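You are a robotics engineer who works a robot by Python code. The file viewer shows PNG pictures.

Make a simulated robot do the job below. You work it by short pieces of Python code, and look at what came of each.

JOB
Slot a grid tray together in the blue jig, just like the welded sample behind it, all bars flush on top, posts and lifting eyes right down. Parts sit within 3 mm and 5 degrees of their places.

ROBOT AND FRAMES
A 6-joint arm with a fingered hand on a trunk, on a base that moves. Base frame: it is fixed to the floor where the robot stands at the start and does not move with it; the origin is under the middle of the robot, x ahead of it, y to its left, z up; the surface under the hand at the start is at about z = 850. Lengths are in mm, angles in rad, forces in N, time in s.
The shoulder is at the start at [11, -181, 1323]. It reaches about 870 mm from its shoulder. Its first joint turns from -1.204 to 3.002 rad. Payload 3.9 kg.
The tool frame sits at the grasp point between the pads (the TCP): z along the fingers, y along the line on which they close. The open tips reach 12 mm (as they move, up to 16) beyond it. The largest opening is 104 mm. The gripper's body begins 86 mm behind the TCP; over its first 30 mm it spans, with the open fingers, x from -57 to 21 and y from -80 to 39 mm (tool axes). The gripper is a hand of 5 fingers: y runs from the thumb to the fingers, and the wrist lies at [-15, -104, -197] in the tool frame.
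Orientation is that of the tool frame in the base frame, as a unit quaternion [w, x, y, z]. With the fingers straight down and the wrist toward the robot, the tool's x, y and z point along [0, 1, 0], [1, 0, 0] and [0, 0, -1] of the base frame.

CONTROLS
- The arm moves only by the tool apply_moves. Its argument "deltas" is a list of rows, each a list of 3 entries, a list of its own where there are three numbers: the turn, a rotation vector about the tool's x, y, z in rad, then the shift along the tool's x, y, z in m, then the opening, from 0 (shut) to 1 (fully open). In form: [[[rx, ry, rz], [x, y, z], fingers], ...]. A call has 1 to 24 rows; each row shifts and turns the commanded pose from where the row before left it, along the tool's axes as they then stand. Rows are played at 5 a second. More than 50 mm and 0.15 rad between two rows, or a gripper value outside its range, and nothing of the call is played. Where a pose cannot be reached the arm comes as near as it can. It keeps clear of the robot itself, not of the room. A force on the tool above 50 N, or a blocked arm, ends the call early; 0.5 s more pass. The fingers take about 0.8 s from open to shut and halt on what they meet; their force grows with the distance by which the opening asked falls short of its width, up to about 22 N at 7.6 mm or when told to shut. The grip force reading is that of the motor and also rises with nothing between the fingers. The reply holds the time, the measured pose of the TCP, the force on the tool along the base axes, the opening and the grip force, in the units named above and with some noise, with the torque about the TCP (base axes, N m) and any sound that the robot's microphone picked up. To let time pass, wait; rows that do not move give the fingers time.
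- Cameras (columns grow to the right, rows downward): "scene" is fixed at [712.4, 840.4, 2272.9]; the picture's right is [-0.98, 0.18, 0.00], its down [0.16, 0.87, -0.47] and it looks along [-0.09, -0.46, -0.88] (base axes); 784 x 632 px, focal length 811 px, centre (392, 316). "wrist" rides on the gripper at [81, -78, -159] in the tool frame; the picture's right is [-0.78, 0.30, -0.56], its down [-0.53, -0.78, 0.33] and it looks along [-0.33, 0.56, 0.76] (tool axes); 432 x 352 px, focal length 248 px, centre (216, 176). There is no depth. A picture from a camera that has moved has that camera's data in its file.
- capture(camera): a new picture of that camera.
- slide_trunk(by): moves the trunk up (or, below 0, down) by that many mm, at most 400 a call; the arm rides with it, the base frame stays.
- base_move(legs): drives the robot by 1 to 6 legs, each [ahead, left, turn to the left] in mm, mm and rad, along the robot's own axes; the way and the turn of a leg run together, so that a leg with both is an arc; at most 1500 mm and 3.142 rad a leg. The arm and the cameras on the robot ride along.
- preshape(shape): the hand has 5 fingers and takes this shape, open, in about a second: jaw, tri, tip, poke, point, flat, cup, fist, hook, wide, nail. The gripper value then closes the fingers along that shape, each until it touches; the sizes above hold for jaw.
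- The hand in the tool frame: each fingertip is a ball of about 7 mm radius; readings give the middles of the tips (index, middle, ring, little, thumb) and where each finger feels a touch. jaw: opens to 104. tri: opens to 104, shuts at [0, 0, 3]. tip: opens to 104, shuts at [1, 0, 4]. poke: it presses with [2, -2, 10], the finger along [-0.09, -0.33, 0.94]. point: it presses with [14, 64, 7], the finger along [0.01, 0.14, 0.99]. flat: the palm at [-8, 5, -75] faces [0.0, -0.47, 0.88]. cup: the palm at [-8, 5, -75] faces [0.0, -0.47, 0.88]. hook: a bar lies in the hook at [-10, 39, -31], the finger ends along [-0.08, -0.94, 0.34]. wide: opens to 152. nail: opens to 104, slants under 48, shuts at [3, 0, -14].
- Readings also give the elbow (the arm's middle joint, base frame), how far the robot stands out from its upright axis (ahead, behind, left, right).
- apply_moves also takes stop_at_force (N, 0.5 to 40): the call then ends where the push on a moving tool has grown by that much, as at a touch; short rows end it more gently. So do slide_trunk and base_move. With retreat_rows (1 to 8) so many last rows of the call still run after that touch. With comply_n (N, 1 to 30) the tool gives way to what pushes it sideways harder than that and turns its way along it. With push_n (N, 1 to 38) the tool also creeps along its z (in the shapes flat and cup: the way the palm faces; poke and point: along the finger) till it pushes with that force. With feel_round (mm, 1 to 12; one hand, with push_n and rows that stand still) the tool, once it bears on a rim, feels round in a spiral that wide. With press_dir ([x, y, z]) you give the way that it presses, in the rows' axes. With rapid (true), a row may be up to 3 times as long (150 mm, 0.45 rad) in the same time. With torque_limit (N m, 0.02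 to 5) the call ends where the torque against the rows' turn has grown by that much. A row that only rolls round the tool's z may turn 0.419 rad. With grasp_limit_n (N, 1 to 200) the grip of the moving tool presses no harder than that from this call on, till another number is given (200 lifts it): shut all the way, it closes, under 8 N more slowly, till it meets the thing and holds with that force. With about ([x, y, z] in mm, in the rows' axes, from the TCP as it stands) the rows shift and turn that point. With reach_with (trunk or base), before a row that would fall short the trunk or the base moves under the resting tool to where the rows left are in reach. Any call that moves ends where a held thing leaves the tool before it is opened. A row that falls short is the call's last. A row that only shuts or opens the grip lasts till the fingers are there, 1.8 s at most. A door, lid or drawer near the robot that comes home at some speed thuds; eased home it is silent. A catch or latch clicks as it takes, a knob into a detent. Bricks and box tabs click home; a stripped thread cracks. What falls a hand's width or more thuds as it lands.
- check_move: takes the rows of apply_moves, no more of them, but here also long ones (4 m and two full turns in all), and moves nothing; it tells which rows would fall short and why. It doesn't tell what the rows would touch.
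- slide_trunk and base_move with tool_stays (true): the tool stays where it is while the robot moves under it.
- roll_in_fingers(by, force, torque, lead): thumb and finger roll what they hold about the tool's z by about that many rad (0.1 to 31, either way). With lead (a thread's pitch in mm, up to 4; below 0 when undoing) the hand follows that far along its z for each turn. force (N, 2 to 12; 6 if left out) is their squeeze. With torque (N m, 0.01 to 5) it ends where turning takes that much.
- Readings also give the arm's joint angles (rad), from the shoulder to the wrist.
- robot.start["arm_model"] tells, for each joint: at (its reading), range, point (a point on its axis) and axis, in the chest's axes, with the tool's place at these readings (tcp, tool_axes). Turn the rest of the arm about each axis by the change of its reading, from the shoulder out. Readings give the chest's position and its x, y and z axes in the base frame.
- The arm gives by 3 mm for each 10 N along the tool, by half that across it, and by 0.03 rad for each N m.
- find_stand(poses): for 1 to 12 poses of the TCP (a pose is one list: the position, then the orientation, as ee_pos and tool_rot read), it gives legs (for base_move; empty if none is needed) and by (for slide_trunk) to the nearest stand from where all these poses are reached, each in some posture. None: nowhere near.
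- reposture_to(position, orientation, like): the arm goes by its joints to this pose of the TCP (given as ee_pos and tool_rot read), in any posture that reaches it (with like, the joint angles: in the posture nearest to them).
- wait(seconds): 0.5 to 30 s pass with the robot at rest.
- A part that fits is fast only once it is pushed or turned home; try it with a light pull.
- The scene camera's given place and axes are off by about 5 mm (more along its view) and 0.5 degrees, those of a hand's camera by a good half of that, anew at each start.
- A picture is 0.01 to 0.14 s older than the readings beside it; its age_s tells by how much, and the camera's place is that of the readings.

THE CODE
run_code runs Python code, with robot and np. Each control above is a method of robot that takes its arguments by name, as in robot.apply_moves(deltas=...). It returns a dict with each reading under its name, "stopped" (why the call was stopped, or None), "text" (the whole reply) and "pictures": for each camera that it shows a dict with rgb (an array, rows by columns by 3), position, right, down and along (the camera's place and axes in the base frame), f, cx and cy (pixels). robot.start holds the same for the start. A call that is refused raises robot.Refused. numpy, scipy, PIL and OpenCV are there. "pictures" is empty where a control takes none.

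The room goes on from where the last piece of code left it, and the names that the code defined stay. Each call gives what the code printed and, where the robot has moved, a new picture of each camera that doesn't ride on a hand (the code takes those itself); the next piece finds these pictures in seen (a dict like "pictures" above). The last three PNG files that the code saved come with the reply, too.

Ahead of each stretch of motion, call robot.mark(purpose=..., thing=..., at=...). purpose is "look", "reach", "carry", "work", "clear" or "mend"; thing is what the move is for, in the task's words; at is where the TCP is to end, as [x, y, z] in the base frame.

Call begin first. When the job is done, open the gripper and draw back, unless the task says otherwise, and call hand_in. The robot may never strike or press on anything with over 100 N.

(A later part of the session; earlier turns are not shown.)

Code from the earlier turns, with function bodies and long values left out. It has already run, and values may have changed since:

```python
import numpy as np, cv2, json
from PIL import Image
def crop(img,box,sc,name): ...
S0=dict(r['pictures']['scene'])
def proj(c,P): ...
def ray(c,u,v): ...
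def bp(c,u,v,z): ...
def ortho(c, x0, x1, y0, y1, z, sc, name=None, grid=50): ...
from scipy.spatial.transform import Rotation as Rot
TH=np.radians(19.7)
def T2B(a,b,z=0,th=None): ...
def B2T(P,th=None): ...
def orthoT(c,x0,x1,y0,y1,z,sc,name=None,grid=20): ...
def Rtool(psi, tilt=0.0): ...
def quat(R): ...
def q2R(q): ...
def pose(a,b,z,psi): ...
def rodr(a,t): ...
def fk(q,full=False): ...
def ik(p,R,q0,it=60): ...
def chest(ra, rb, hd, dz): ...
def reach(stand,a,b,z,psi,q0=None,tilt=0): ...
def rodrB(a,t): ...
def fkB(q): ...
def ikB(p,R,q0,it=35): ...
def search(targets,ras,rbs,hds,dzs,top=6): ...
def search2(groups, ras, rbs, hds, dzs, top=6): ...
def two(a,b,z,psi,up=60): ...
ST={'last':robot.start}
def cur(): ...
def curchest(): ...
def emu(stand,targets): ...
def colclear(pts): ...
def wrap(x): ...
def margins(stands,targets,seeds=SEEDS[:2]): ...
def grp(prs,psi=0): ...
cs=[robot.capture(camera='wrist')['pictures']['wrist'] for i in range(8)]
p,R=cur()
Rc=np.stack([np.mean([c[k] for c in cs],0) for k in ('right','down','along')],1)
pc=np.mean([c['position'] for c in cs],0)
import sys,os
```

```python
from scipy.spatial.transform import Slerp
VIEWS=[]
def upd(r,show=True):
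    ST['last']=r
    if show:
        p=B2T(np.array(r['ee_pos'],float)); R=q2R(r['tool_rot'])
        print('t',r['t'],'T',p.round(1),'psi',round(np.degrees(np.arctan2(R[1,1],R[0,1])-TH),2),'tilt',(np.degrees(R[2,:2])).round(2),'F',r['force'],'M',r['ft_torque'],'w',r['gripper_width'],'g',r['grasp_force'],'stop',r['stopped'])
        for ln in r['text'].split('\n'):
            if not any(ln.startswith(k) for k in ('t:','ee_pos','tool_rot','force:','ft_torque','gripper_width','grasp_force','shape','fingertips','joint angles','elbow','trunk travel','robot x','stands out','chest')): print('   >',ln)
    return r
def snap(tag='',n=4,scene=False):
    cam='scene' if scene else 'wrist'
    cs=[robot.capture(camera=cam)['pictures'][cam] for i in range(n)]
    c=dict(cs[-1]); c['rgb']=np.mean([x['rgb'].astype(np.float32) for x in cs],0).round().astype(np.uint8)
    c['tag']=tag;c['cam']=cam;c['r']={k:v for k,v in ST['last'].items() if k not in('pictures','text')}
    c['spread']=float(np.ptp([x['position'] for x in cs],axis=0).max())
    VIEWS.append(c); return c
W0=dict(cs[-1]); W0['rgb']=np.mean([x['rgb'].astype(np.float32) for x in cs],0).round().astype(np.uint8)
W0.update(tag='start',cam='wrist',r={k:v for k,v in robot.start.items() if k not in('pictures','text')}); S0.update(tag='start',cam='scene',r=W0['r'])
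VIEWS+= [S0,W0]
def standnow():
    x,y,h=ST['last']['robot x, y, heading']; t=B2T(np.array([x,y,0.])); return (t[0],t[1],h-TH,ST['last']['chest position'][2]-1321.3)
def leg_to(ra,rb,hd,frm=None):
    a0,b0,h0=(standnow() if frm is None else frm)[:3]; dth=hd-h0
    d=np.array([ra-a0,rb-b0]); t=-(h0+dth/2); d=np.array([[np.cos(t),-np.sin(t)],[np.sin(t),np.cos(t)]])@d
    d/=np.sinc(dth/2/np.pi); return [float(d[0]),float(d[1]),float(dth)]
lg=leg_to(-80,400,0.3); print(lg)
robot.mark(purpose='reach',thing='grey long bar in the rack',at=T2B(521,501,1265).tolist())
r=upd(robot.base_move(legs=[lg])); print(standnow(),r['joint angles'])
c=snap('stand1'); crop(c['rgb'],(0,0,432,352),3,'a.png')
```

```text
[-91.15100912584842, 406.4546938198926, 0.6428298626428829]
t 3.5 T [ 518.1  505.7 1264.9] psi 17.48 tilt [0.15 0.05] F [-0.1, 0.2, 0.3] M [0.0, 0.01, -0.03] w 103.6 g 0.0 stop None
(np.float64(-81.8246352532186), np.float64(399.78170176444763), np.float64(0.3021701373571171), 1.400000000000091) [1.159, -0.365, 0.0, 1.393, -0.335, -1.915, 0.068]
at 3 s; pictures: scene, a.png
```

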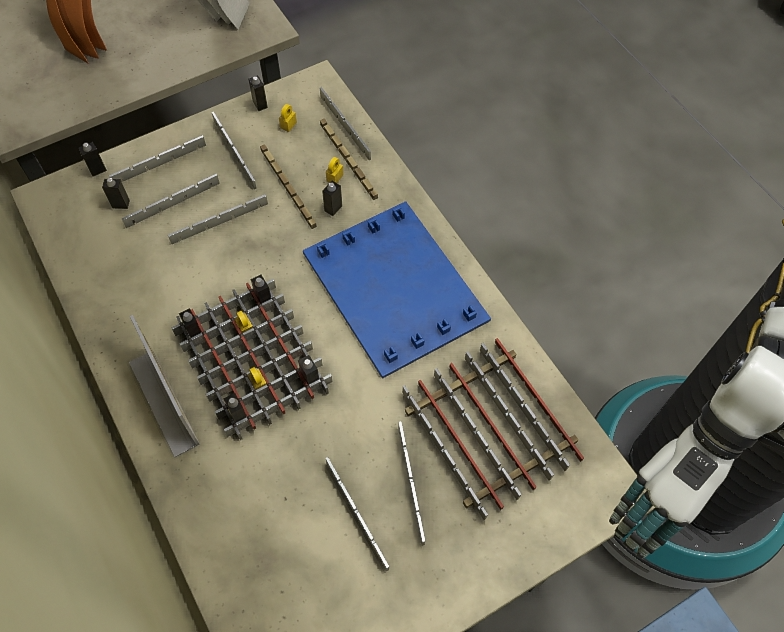

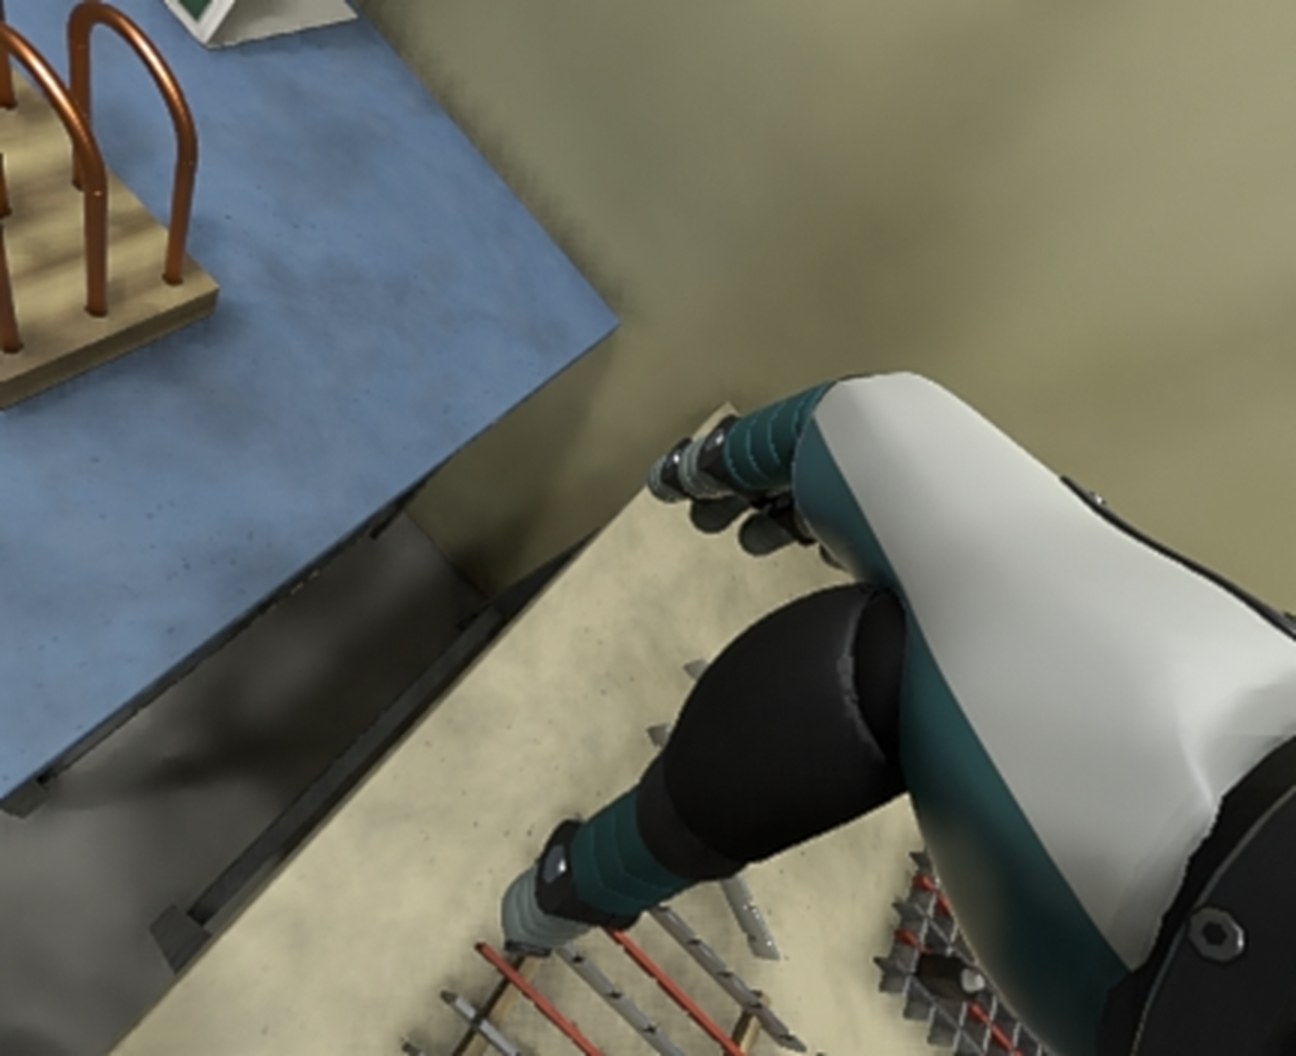

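```python
ST['open']=1.0
def mkrows(wps,step=42,rstep=0.12,ease=True,start=None,o0=None):
    # wps: list of (p_base,R,open); returns rows along the polyline
    p,R=cur() if start is None else start; o=ST['open'] if o0 is None else o0
    rows=[]
    for k,wp in enumerate(wps):
        P,Rn,on=wp[:3]; st_=wp[3] if len(wp)>3 else step
        if on is None: on=o
        P=np.asarray(P,float); rv=Rot.from_matrix(R.T@Rn).as_rotvec()
        n=max(1,int(np.ceil(max(np.linalg.norm(P-p)/st_,np.linalg.norm(rv)/rstep))))
        pp,RR=p,R
        for i in range(1,n+1):
            s=i/n; pi=p+(P-p)*s; Ri=R@Rot.from_rotvec(rv*s).as_matrix()
            rows.append([Rot.from_matrix(RR.T@Ri).as_rotvec().tolist(),(RR.T@(pi-pp)/1000).tolist(),float(np.clip(o+(on-o)*s,0,1))]); pp,RR=pi,Ri
        p,R,o=P,Rn,on
    return rows
def go(wps,step=42,check=True,show=True,**kw):
    rows=mkrows(wps,step)
    for i in range(0,len(rows),24):
        ch=rows[i:i+24]
        if check:
            t=robot.check_move(deltas=ch)['text']
            if not t.startswith('every row'): print('CHECK',t); return None
        r=upd(robot.apply_moves(deltas=ch,**kw),show); ST['open']=ch[-1][2]
        if r['stopped']: break
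    return r
def W(a,b,z,psi=0,o=None,st=None):
    w=(T2B(a,b,z),Rtool(np.radians(psi)),o); return w if st is None else w+(st,)
robot.mark(purpose='reach',thing='grey long bar in the rack',at=T2B(456,204,872).tolist())
r=upd(robot.preshape(shape='tri')); print(r['fingertips'])
r=go([W(460,250,1030,0,0.45)]); print(r['fingertips'],r['joint angles'])
c=snap('rack high'); crop(c['rgb'],(0,0,432,352),3,'a.png'); print(c['spread'])
```

```text
t 4.3 T [ 520.3  504.8 1266.3] psi 17.48 tilt [0.15 0.05] F [-0.1, 0.1, 0.7] M [0.0, -0.01, 0.02] w 101.9 g 0.1 stop None
[[7.6, 58.8, 3.3], [-8.5, 58.6, 4.2], [-25.2, -6.9, -52.9], [-37.1, -10.7, -56.1], [0.6, -58.8, 1.8]]
t 7.3 T [ 457.3  249.2 1031.5] psi 0.09 tilt [-0.23 -0.12] F [0.4, 0.5, 0.8] M [0.0, 0.01, -0.01] w 46.6 g 0.0 stop None
   > joints allow a turn about the tool's z of: [1.222, -1.745]
[[8.9, 30.7, 3.9], [-8.4, 30.4, 3.8], [-25.2, -6.9, -54.4], [-36.5, -8.2, -60.8], [0.2, -31.4, 2.4]] [0.307, 0.215, 0.0, 2.075, 0.021, -1.765, 0.312]
0.0
at 7 s; pictures: scene, a.png
```

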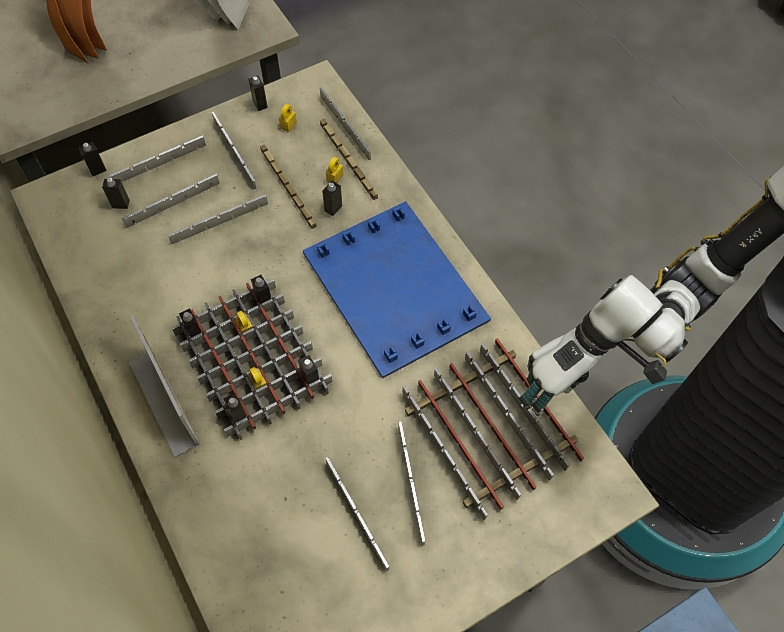

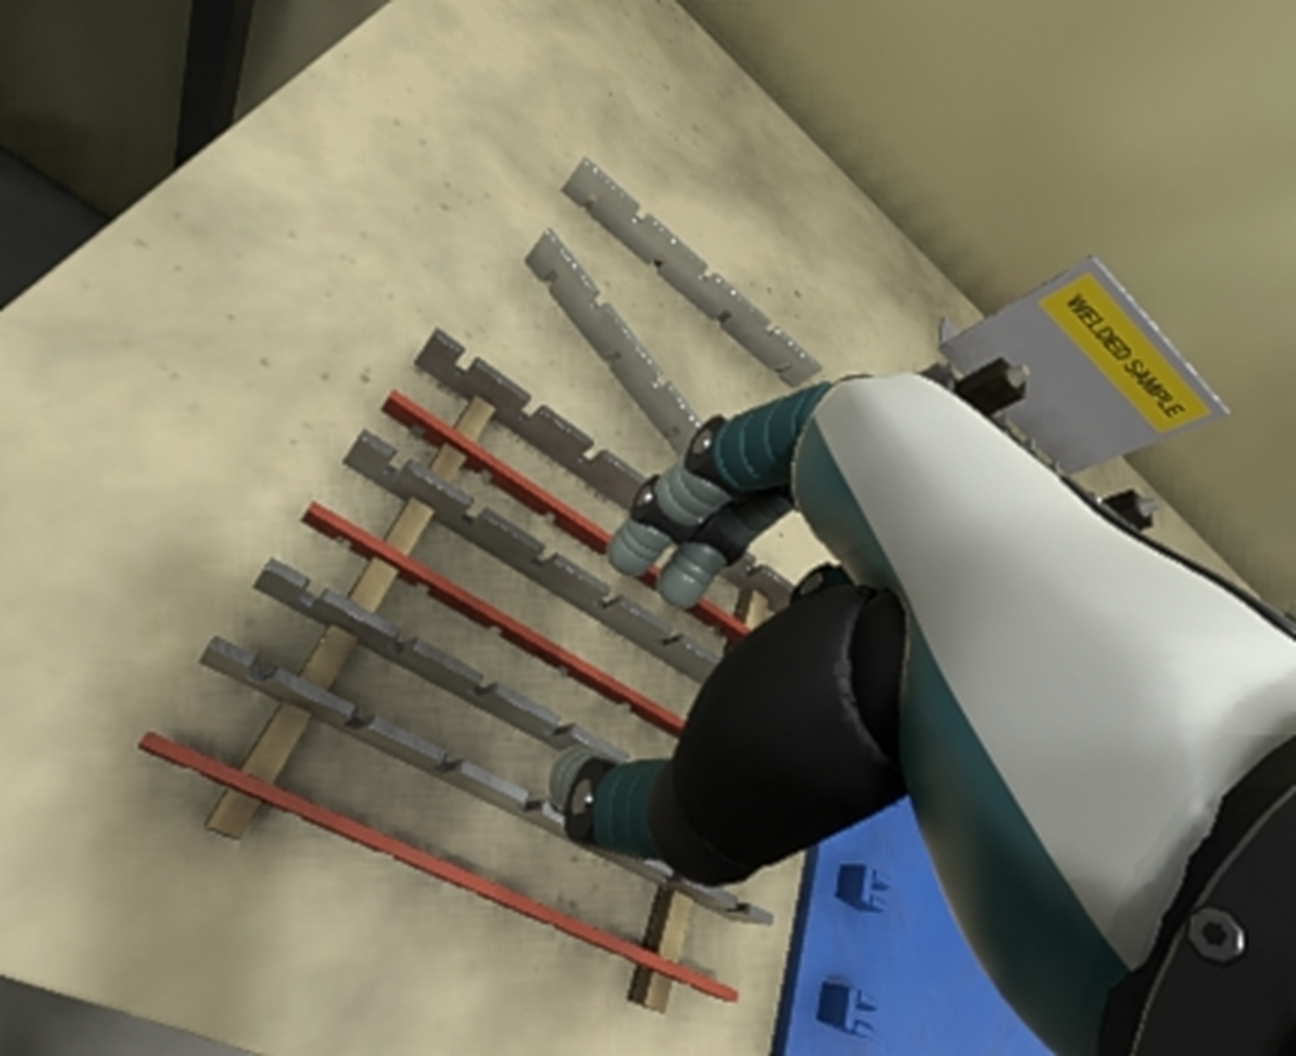

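```python
r=go([W(456,208,925,0,0.2)]); print(r['fingertips'],r['joint angles'])
c=snap('rack hover'); crop(c['rgb'],(0,0,432,352),3,'a.png')
def camR(c): return np.stack([c['right'],c['down'],c['along']],1)
for v in VIEWS:
    if v['cam']=='wrist':
        p=np.array(v['r']['ee_pos']);R=q2R(v['r']['tool_rot'])
        cp=np.array(v['r']['chest position']);cR=np.array(v['r']['chest axes']).T
        pf,Rf=fk(np.array(v['r']['joint angles'])); pf=cp+cR@pf; Rf=cR@Rf
        print((R.T@(v['position']-p)).round(2),Rot.from_matrix(R.T@camR(v)).as_rotvec().round(4),'fk',(Rf.T@(v['position']-pf)).round(2),Rot.from_matrix(Rf.T@camR(v)).as_rotvec().round(4))
```

```text
t 8.5 T [455.7 207.  926.1] psi 0.25 tilt [ 0.25 -0.04] F [0.3, -1.1, 0.2] M [-0.01, -0.01, 0.01] w 23.6 g 0.0 stop None
   > joints allow a turn about the tool's z of: [1.571, -1.92]
[[9.0, 15.8, 3.5], [-9.0, 16.9, 3.2], [-25.1, -7.6, -56.3], [-36.1, -8.0, -62.7], [0.1, -16.8, 1.2]] [0.066, 0.354, 0.0, 1.944, 0.124, -1.391, 0.41]
[  79.83  -79.13 -159.58] [-0.6751  0.6724  2.5057] fk [  80.15  -76.98 -157.35] [-0.6727  0.6678  2.5077]
[  80.85  -79.43 -159.06] [-0.6744  0.6667  2.5051] fk [  79.96  -78.54 -155.71] [-0.674  0.67   2.507]
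[  77.74  -76.93 -159.04] [-0.672   0.6703  2.5066] fk [  77.84  -75.51 -157.66] [-0.6729  0.6711  2.5074]
[  79.24  -79.9  -159.5 ] [-0.6753  0.6709  2.5079] fk [  78.44  -78.15 -157.89] [-0.673   0.6716  2.5064]
at 9 s; pictures: scene, a.png
```

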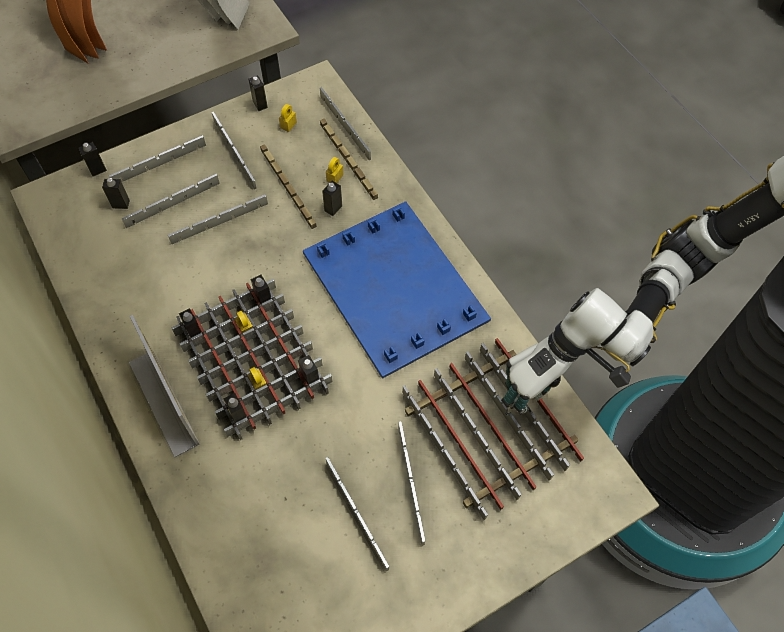

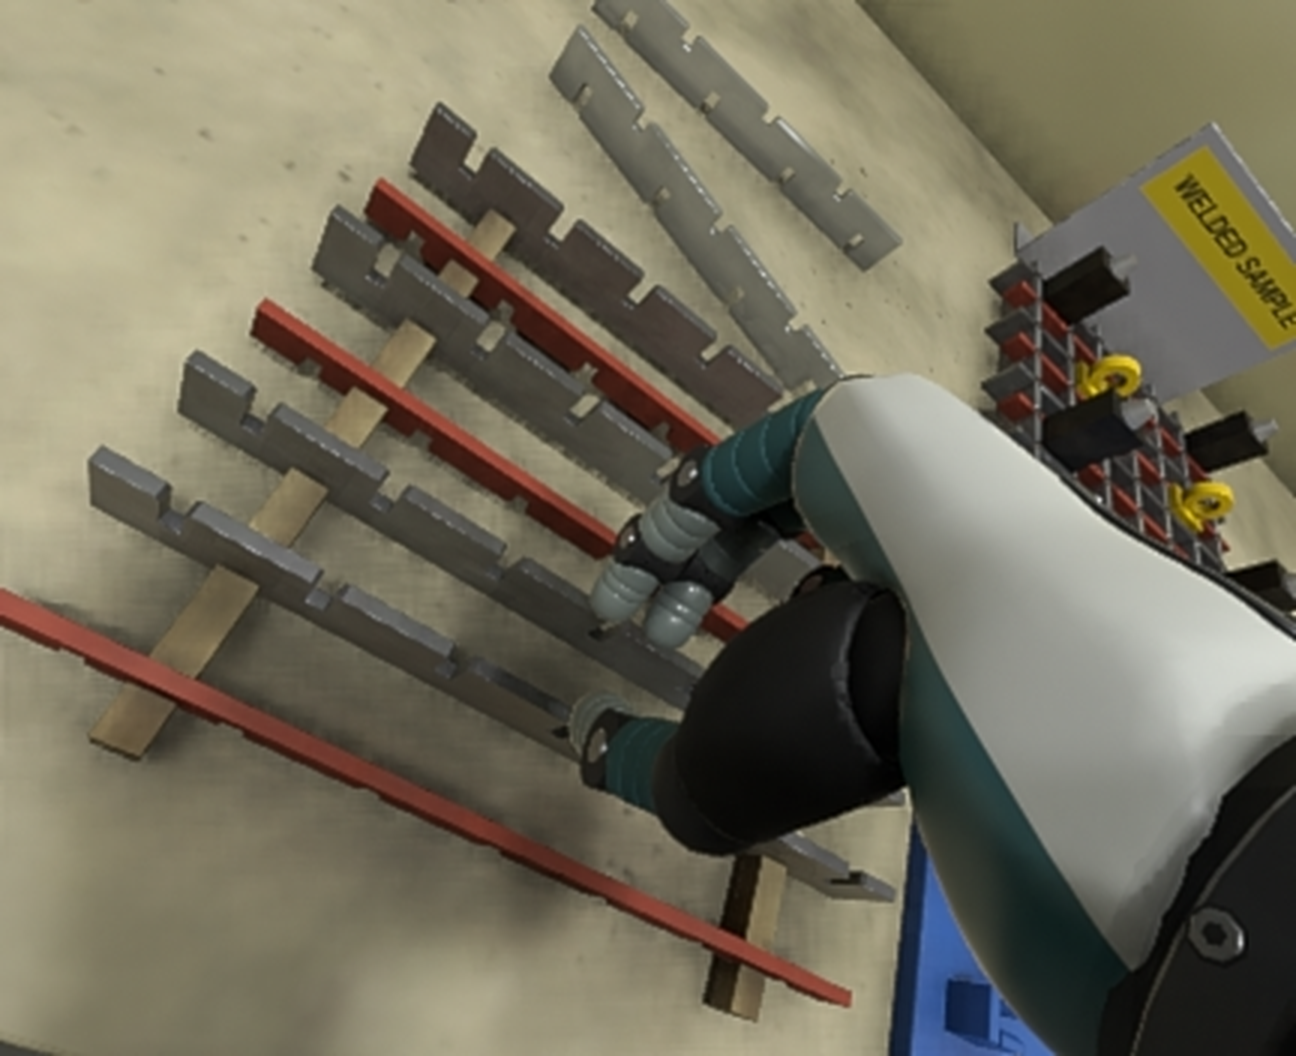

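```python
c=snap('rack hover',n=10); VIEWS.pop(-2)
crop(c['rgb'],(20,20,200,230),6,'a.png')
crop(c['rgb'],(170,0,310,140),8,'b.png')
crop(VIEWS[-2]['rgb'],(255,275,315,352),12,'c.png')
```

```text
at 9 s; pictures: a.png, b.png, c.png
```

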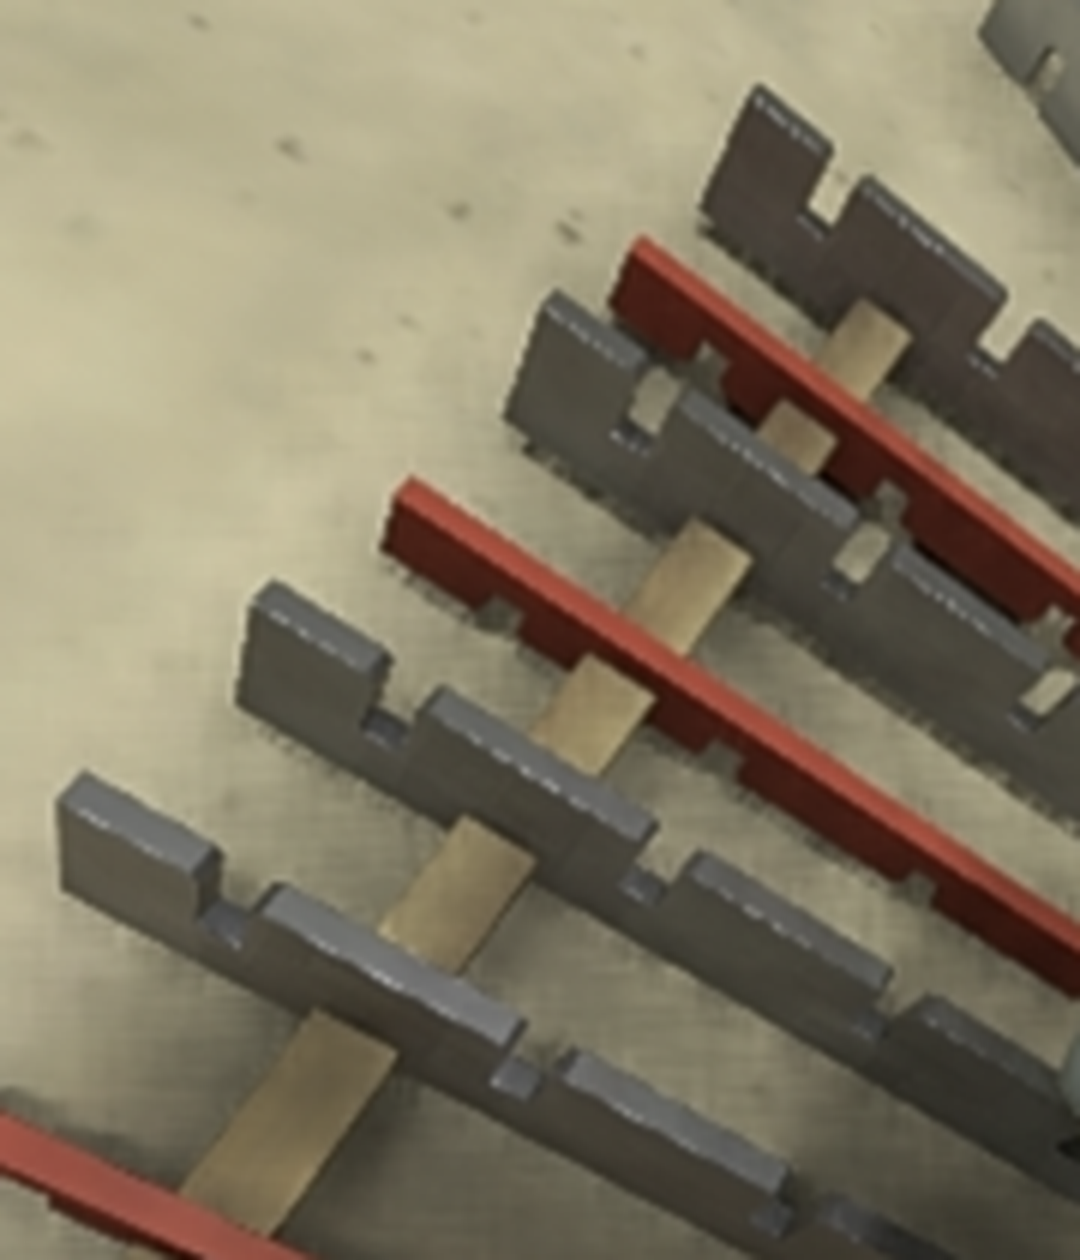

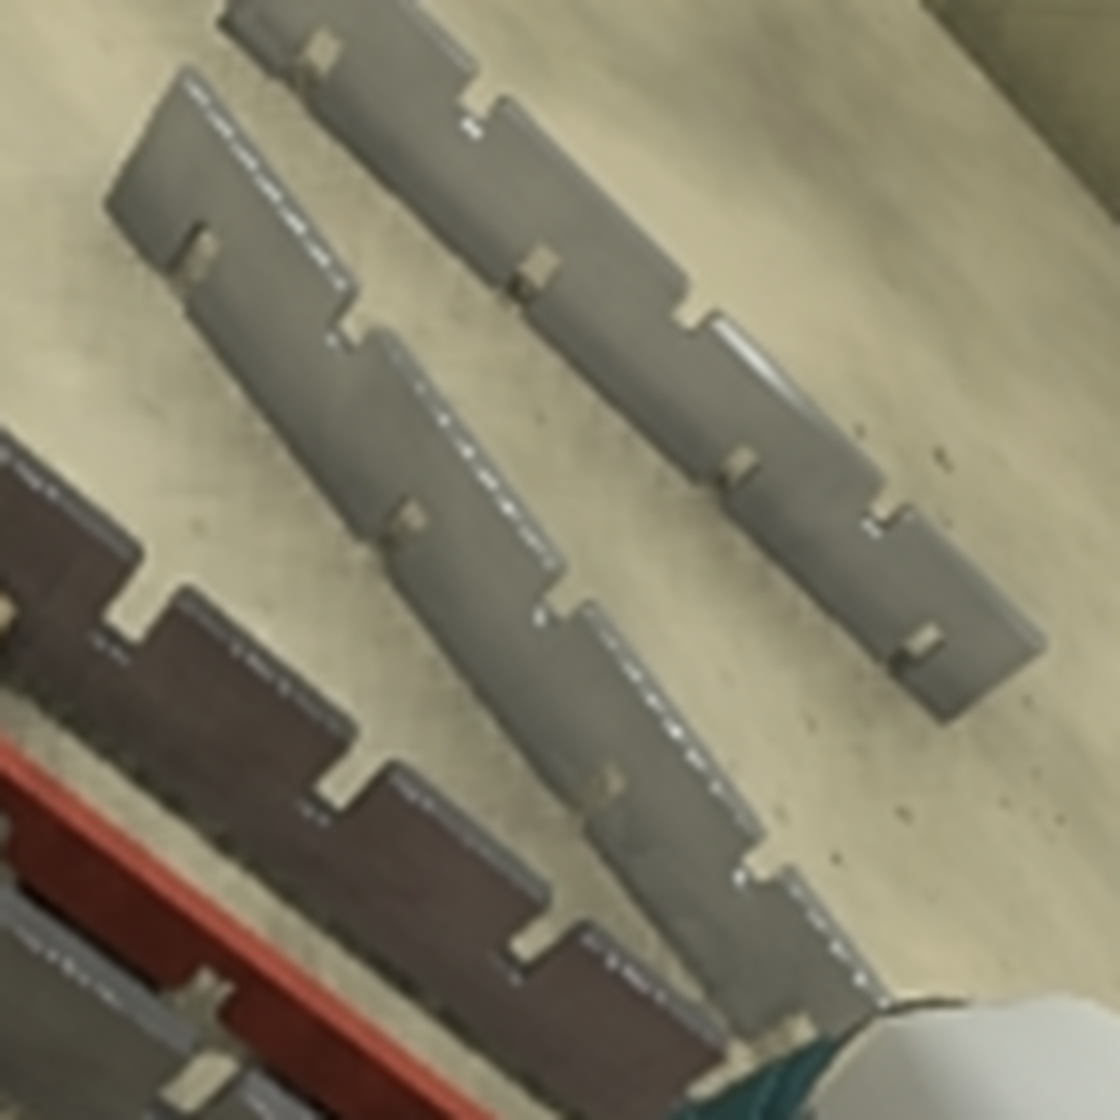

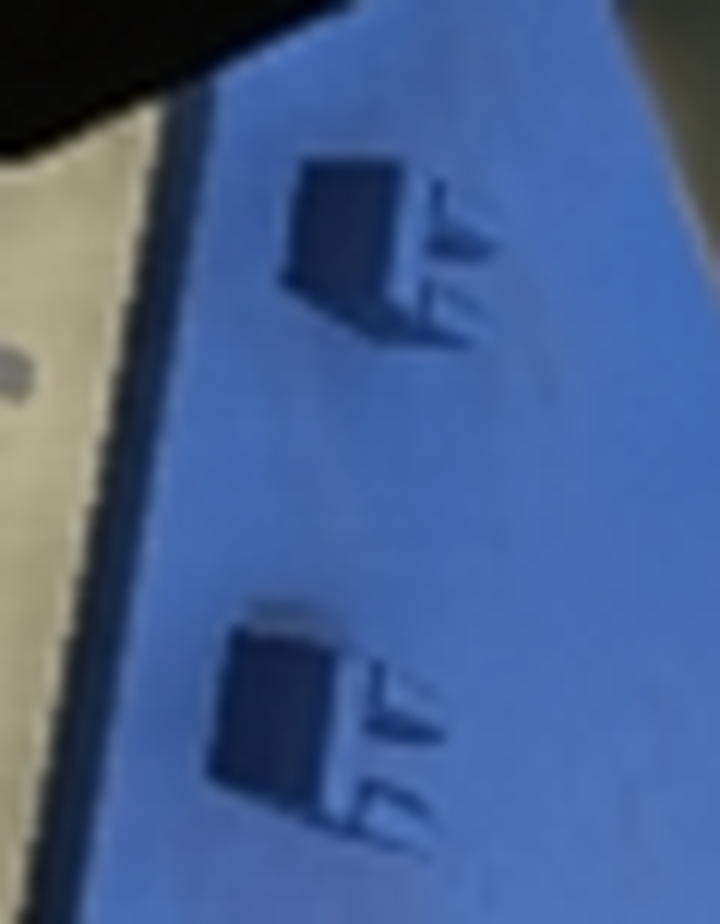

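```python
from scipy.optimize import least_squares
from scipy.ndimage import map_coordinates
RBT=rodr(np.array([0,0,1.]),-TH)  # base->table
def rv(v): return Rot.from_rotvec(v).as_matrix()
PR=dict(wx=0,wy=0,wz=0,wrx=0,wry=0,wrz=0,sx=0,sy=0,sz=0,srx=0,sry=0,srz=0,zt=850.,
        T=6.,H=26.,Hr=13.,Hc=26.,L=280.,Lc=220.,nw=7.,ch=1.2,pj=40.,pr=60.,
        ja=535.,jb=-155.,jy=0.,jt=8.,jA=244.,jB=325.,fl=14.,fw=17.,fh=14.,fo=146.)
def camT(v,P):
    R=RBT@camR(v); p=RBT@np.asarray(v['position'])
    k='w' if v['cam']=='wrist' else 's'
    p=p+R@np.array([P[k+'x'],P[k+'y'],P[k+'z']]); R=R@rv(np.radians([P[k+'rx'],P[k+'ry'],P[k+'rz']]))
    return p,R
def prj(v,P,X,cam=None):
    p,R=camT(v,P) if cam is None else cam; d=(X-p)@R
    return np.stack([v['cx']+v['f']*d[...,0]/d[...,2],v['cy']+v['f']*d[...,1]/d[...,2]],-1)
def bpT(v,u,w_,z,P=None):
    p,R=camT(v,PR if P is None else P); d=R@np.array([(u-v['cx'])/v['f'],(w_-v['cy'])/v['f'],1]); return p+d*(z-p[2])/d[2]
def prism(prof,T):
    # prof: CCW polygon in (s,h); local axes x=s, y=t, z=h. returns E (n,2,3), N (n,2,3)
    prof=np.array(prof,float); n=len(prof); nx=np.roll(prof,-1,0); d=nx-prof; d/=np.linalg.norm(d,axis=1,keepdims=True)+1e-12
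    nr=np.c_[d[:,1],np.zeros(n),-d[:,0]]
    A=lambda q,t: np.c_[q[:,0],np.full(n,t),q[:,1]]
    ey=np.tile([0,1.,0],(n,1))
    E=np.concatenate([np.stack([A(prof,T/2),A(nx,T/2)],1),np.stack([A(prof,-T/2),A(nx,-T/2)],1),np.stack([A(prof,-T/2),A(prof,T/2)],1)])
    N=np.concatenate([np.stack([nr,ey],1),np.stack([nr,-ey],1),np.stack([nr,np.roll(nr,1,0)],1)])
    return E,N
def barshape(L,H,T,top,dt,bot,db,nw,ch):
    pr=[(-L/2,0)]
    for s in bot: pr+=[(s-nw/2-ch,0),(s-nw/2,ch*1.5),(s-nw/2,db),(s+nw/2,db),(s+nw/2,ch*1.5),(s+nw/2+ch,0)]
    pr+=[(L/2,0),(L/2,H)]
    for s in top[::-1]: pr+=[(s+nw/2+ch,H),(s+nw/2,H-ch*1.5),(s+nw/2,H-dt),(s-nw/2,H-dt),(s-nw/2,H-ch*1.5),(s-nw/2-ch,H)]
    pr+=[(-L/2,H)]
    E,N=prism(pr,T)
    cuts=sorted([(s,'t') for s in top]+[(s,'b') for s in bot]); B=[]; x=-L/2
    for s,k in cuts:
        B.append([[x,-T/2,0],[s-nw/2-ch*.5,T/2,H]]); B.append([[s-nw/2-ch*.5,-T/2,db if k=='b' else 0],[s+nw/2+ch*.5,T/2,H-dt if k=='t' else H]]); x=s+nw/2+ch*.5
    B.append([[x,-T/2,0],[L/2,T/2,H]])
    return E,N,np.array(B,float)
def boxshape(x0,x1,y0,y1,z0,z1):
    E,N=prism([(x0,z0),(x1,z0),(x1,z1),(x0,z1)],y1-y0); E=E+np.array([0,(y0+y1)/2,0]); return E,N,np.array([[[x0,y0,z0],[x1,y1,z1]]],float)
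def cat(sh): return tuple(np.concatenate([s[i] for s in sh]) for i in range(3))
_cache={}
SHP={'grey':('L','H','T','nw','ch','pj'),'red':('L','Hr','T','nw','ch','pj'),'cross':('Lc','Hc','H','Hr','T','nw','ch','pr'),
     'plate':('jA','jB','jt'),'forks':('fl','fw','fh','fo','pr','jt'),'strip':()}
def shape(kind,P):
    key=(kind,)+tuple(P[k] for k in SHP[kind])
    if key in _cache: return _cache[key]
    if len(_cache)>3000: _cache.clear()
    j7=[P['pj']*i for i in range(-3,4)]
    if kind=='grey': s=barshape(P['L'],P['H'],P['T'],j7,P['H']/2,[],0,P['nw'],P['ch'])
    elif kind=='red': s=barshape(P['L'],P['Hr'],P['T'],[],0,j7,P['Hr']/2,P['nw'],P['ch'])
    elif kind=='cross': s=barshape(P['Lc'],P['Hc'],P['T'],[-P['pr'],0,P['pr']],P['Hr']/2,[P['pr']*k for k in(-1.5,-.5,.5,1.5)],P['H']/2,P['nw'],P['ch'])
    elif kind=='plate': s=boxshape(-P['jA']/2,P['jA']/2,-P['jB']/2,P['jB']/2,0,P['jt'])
    elif kind=='forks': s=cat([boxshape(P['pr']*k-P['fw']/2,P['pr']*k+P['fw']/2,*sorted([sg*P['fo'],sg*(P['fo']-P['fl'])]),P['jt'],P['jt']+P['fh']) for k in(-1.5,-.5,.5,1.5) for sg in(-1,1)])
    elif kind=='strip': s=boxshape(-122,122,-6,6,0,9)
    else: s=XSHAPE[kind](P)
    _cache[key]=s; return s
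XSHAPE={}
# an object: name -> (kind, posefun(P,view)->(R,t))
def Rz(d): return rodr(np.array([0,0,1.]),np.radians(d))
OBJ={}
def addfree(name,kind,a,b,yaw):
    PR[name+'a']=a;PR[name+'b']=b;PR[name+'y']=yaw
    OBJ[name]=(kind,lambda P,v,n=name:(Rz(P[n+'y']),np.array([P[n+'a'],P[n+'b'],P['zt']])))
OBJ['plate']=('plate',lambda P,v:(Rz(P['jy']),np.array([P['ja'],P['jb'],P['zt']])))
OBJ['forks']=('forks',OBJ['plate'][1])
for nm,k,a in [('R3','red',422),('G4','grey',457),('G3','grey',492),('R2','red',527),('G2','grey',562),('R1','red',597),('G1','grey',632)]: addfree(nm,k,a,185,90)
for nm,a,b,y in [('C1',770,-486,-2),('C2',837,-582,2),('C3',819,-698,0),('C4',663,-641,89),('C5',412,-585,90),('C6',819,197,90),('C7',706,198,70)]: addfree(nm,'cross',a,b,y)
addfree('s1','strip',535,288,0);addfree('s2','strip',535,90,0)
MOUNT_P=np.array([80.,-78.5,-159.2]); MOUNT_R=rv([-0.6738,0.670,2.5066])
def toolpose(v):
    R=camR(v); U,_,Vt=np.linalg.svd(R); R=U@Vt@MOUNT_R.T; return np.asarray(v['position'])-R@MOUNT_P,R
def handmask(v):
    h,w_=v['rgb'].shape[:2]; m=np.zeros((h,w_),np.uint8)
    if v['cam']=='wrist':
        poly=np.array([(780,400),(830,370),(920,365),(1296,615),(1296,1056),(1075,1056),(950,910),(900,800),(760,868),(690,885),(640,800),(680,690),(735,620),(790,570),(700,520)])/3
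        cv2.fillPoly(m,[poly.astype(np.int32)],1)
        ft=np.array(v['r']['fingertips']); d=(ft-MOUNT_P)@MOUNT_R; uv=np.c_[216+248*d[:,0]/d[:,2],176+248*d[:,1]/d[:,2]]
        for i,mid,base in [(0,(8,-28),(262,148)),(1,(10,-26),(262,172)),(4,(6,6),(228,262))]:
            pts=[uv[i],uv[i]+mid,base]
            if i<2 and uv[i][1]<185: pts[1]=uv[i]+(14,-10)
            for p,q in zip(pts[:-1],pts[1:]): cv2.line(m,tuple(int(x) for x in p),tuple(int(x) for x in q),1,30 if i<4 else 36)
    else:
        r=v['r']; cp=np.array(r['chest position']);cR=np.array(r['chest axes']).T
        p,R,pts,_=fk(np.array(r['joint angles']),True); pts=pts@cR.T+cp; p=cR@p+cp;R=cR@R
        ch=[(pts[1],pts[2],60),(pts[2],pts[4],60),(pts[4],pts[5],60),(pts[5],p+R@[-15,-10,-90],55),(p+R@[-10,25,-70],p+R@[0,r['gripper_width']/2+8,0],26),(p+R@[0,-40,-70],p+R@[0,-r['gripper_width']/2-8,0],18),(pts[5],p+R@MOUNT_P,30)]
        for a_,b_,rad in ch:
            u=prj(v,PR,np.array([a_,b_])@RBT.T); dist=np.linalg.norm((a_+b_)/2-v['position'])
            cv2.line(m,tuple(int(x) for x in u[0]),tuple(int(x) for x in u[1]),1,int(2*rad*v['f']/dist)+4)
    return m
def samples(v,P,names,occ,sp=2.5,crease=False,minlen=3.0):
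    cam=camT(v,P); cp=cam[0]; out=[]; m=v.get('mask'); 
    if m is None: m=v['mask']=handmask(v)
    h,w_=m.shape
    OC=[(OBJ[n][1](P,v),shape(OBJ[n][0],P)[2]) for n in occ]
    for n in names:
        R,t=OBJ[n][1](P,v); E,N,_=shape(OBJ[n][0],P); cl=R.T@(cp-t)
        dv=cl-E.mean(1); dv/=np.linalg.norm(dv,axis=1,keepdims=True); f=np.einsum('nkj,nj->nk',N,dv)
        sel=(f[:,0]*f[:,1]<0)
        if crease: sel|=(f.min(1)>0.25)
        Ew=E@R.T+t; sel&=(((Ew-cp)@cam[1])[...,2].min(1)>20)
        uv=prj(v,P,Ew,cam); ln=np.linalg.norm(uv[:,1]-uv[:,0],axis=1); ei=[];fr=[]
        for i in np.where(sel&(ln>minlen)&(ln<3000))[0]:
            k=max(1,int((ln[i]-2.4)/sp)); mg=min(0.5,1.2/ln[i]); ei+=[i]*k; fr+=list(mg+(1-2*mg)*(np.arange(k)+.5)/k)
        if not ei: continue
        ei=np.array(ei);fr=np.array(fr); X=Ew[ei,0]+(Ew[ei,1]-Ew[ei,0])*fr[:,None]; u=prj(v,P,X,cam)
        ok=(u[:,0]>4)&(u[:,0]<w_-4)&(u[:,1]>4)&(u[:,1]<h-4); ok[ok]=m[u[ok,1].astype(int),u[ok,0].astype(int)]==0
        ei,fr,X,u=ei[ok],fr[ok],X[ok],u[ok]
        if not len(ei): continue
        vis=np.ones(len(ei),bool)
        for (Ro,to),B in OC:
            o=(X-to)@Ro; d=(cp-X)@Ro; d/=np.linalg.norm(d,axis=1,keepdims=True); d[np.abs(d)<1e-9]=1e-9
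            t0=(B[None,:,0]+0.15-o[:,None])/d[:,None];t1=(B[None,:,1]-0.15-o[:,None])/d[:,None]
            tn=np.minimum(t0,t1).max(2);tf=np.maximum(t0,t1).min(2); vis&=~((tf>np.maximum(tn,0)+0.3)&(tf>0.8)).any(1)
        tg_=(uv[ei,1]-uv[ei,0])/ln[ei,None]
        if vis.any(): out.append(dict(n=n,ei=ei[vis],fr=fr[vis],u=u[vis],nr=np.c_[-tg_[:,1],tg_[:,0]][vis],X=X[vis]))
    return out
def measure(v,S,rng,thr=7):
    if 'f32' not in v: v['f32']=v['rgb'].astype(np.float32)
    im=v['f32']; ks=np.arange(-rng-1,rng+1.01,0.25); out=[]
    for s in S:
        nr=s['nr'];tg_=np.c_[nr[:,1],-nr[:,0]]; pf=0
        for dt in(-0.8,0,0.8):
            q=s['u'][:,None]+ks[None,:,None]*nr[:,None]+dt*tg_[:,None]-0.5
            pf=pf+cv2.remap(im,q[...,0].astype(np.float32),q[...,1].astype(np.float32),cv2.INTER_CUBIC,borderMode=cv2.BORDER_REPLICATE)/3
        g=np.linalg.norm(pf[:,4:]-pf[:,:-4],axis=2)/1.7; kk=ks[2:-2]
        pk=(g[:,1:-1]>=g[:,:-2])&(g[:,1:-1]>g[:,2:]); sc=np.where(pk,np.minimum(g[:,1:-1],40)**0.7*np.exp(-0.5*(kk[1:-1]/(rng*0.7))**2),0)
        j=sc.argmax(1)+1; i=np.arange(len(j)); g0,g1,g2=g[i,j-1],g[i,j],g[i,j+1]
        off=kk[j]+0.25*0.5*(g0-g2)/np.minimum(g0-2*g1+g2,-1e-6); ok=(sc.max(1)>0)&(g1>thr)&(np.abs(off)<=rng)
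        if ok.any(): out.append(dict(n=s['n'],ei=s['ei'][ok],fr=s['fr'][ok],nr=nr[ok],tu=(s['u']+off[:,None]*nr)[ok],w=np.minimum(g1[ok]/25,1)))
    return out
def resid(P,MS):
    o=[]
    for v,M in MS:
        cam=camT(v,P)
        for s in M:
            R,t=OBJ[s['n']][1](P,v); E=shape(OBJ[s['n']][0],P)[0][s['ei']]
            X=(E[:,0]+(E[:,1]-E[:,0])*s['fr'][:,None])@R.T+t
            o.append(((prj(v,P,X,cam)-s['tu'])*s['nr']).sum(1)*s['w'])
    return np.concatenate(o)
def fit(jobs,free,prior={},rngs=(4,2.5,1.5,1.2),P=None,verbose=True,crease=False,extra=None):
    P=PR if P is None else P; P0={k:P[k] for k in free}
    pk=[k for k in prior if k in free]
    for rng in rngs:
        MS=[(j[0],measure(j[0],samples(j[0],P,j[1],j[2] if len(j)>2 else j[1],crease=crease),rng)) for j in jobs]
        def pri(Q):
            o=[(Q[k]-(prior[k][0] if isinstance(prior[k],tuple) else P0[k]))/(prior[k][1] if isinstance(prior[k],tuple) else prior[k])*0.8 for k in pk]
            return np.r_[o,extra(Q) if extra else []]
        for it in range(3):
            r0=resid(P,MS); p0=pri(P); J=np.zeros((len(r0)+len(p0),len(free)))
            for i,k in enumerate(free):
                Q=dict(P);Q[k]=P[k]+0.01; J[:,i]=(np.r_[resid(Q,MS),pri(Q)]-np.r_[r0,p0])/0.01
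            dx=np.zeros(len(free)); rr=np.r_[r0,p0]
            for irls in range(6):
                e=(rr+J@dx)[:len(r0)]; wt=np.r_[1/(1+(e/(0.25*rng))**2),np.ones(len(p0))]
                Hs=J.T@(J*wt[:,None])+1e-4*np.eye(len(free)); dx=-np.linalg.solve(Hs,J.T@(wt*rr))
            for i,k in enumerate(free): P[k]+=dx[i]
            if np.abs(dx).max()<1.0: break
    r0=resid(P,MS); sd=np.sqrt(np.diag(np.linalg.inv(Hs)))*0.8
    if verbose: print('n',len(r0),'mad',round(float(np.median(np.abs(r0))),3),' '.join(f'{k}={P[k]:.2f}±{s:.2f}' for k,s in zip(free,sd)))
    return MS
def overlay(v,names,occ=None,box=None,sc=3,name='a.png',P=None,MS=None,crease=True):
    P=PR if P is None else P; h,w_=v['rgb'].shape[:2]; box=box or (0,0,w_,h)
    im=np.array(Image.fromarray(v['rgb']).crop(box).resize(((box[2]-box[0])*sc,(box[3]-box[1])*sc),Image.BICUBIC))
    for s in samples(v,P,names,occ or names,sp=1.2,crease=crease,minlen=1.0):
        for u in (s['u']-box[:2])*sc: cv2.circle(im,(int(u[0]),int(u[1])),1 if sc>4 else 0,(0,255,0),-1)
    if name: Image.fromarray(im).save(name)
    return im
print([(i,v['tag'],v['cam']) for i,v in enumerate(VIEWS)])
RACK=['R3','G4','G3','R2','G2','R1','G1','s1','s2']; CR=['C%d'%i for i in range(1,8)]
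ALL=RACK+CR+['plate','forks']
overlay(VIEWS[4],ALL,name='a.png');overlay(VIEWS[3],ALL,name='b.png');overlay(VIEWS[0],ALL,box=(280,180,620,590),name='c.png');
```

```text
[(0, 'start', 'scene'), (1, 'start', 'wrist'), (2, 'stand1', 'wrist'), (3, 'rack high', 'wrist'), (4, 'rack hover', 'wrist')]
at 9 s; pictures: a.png, b.png, c.png
```

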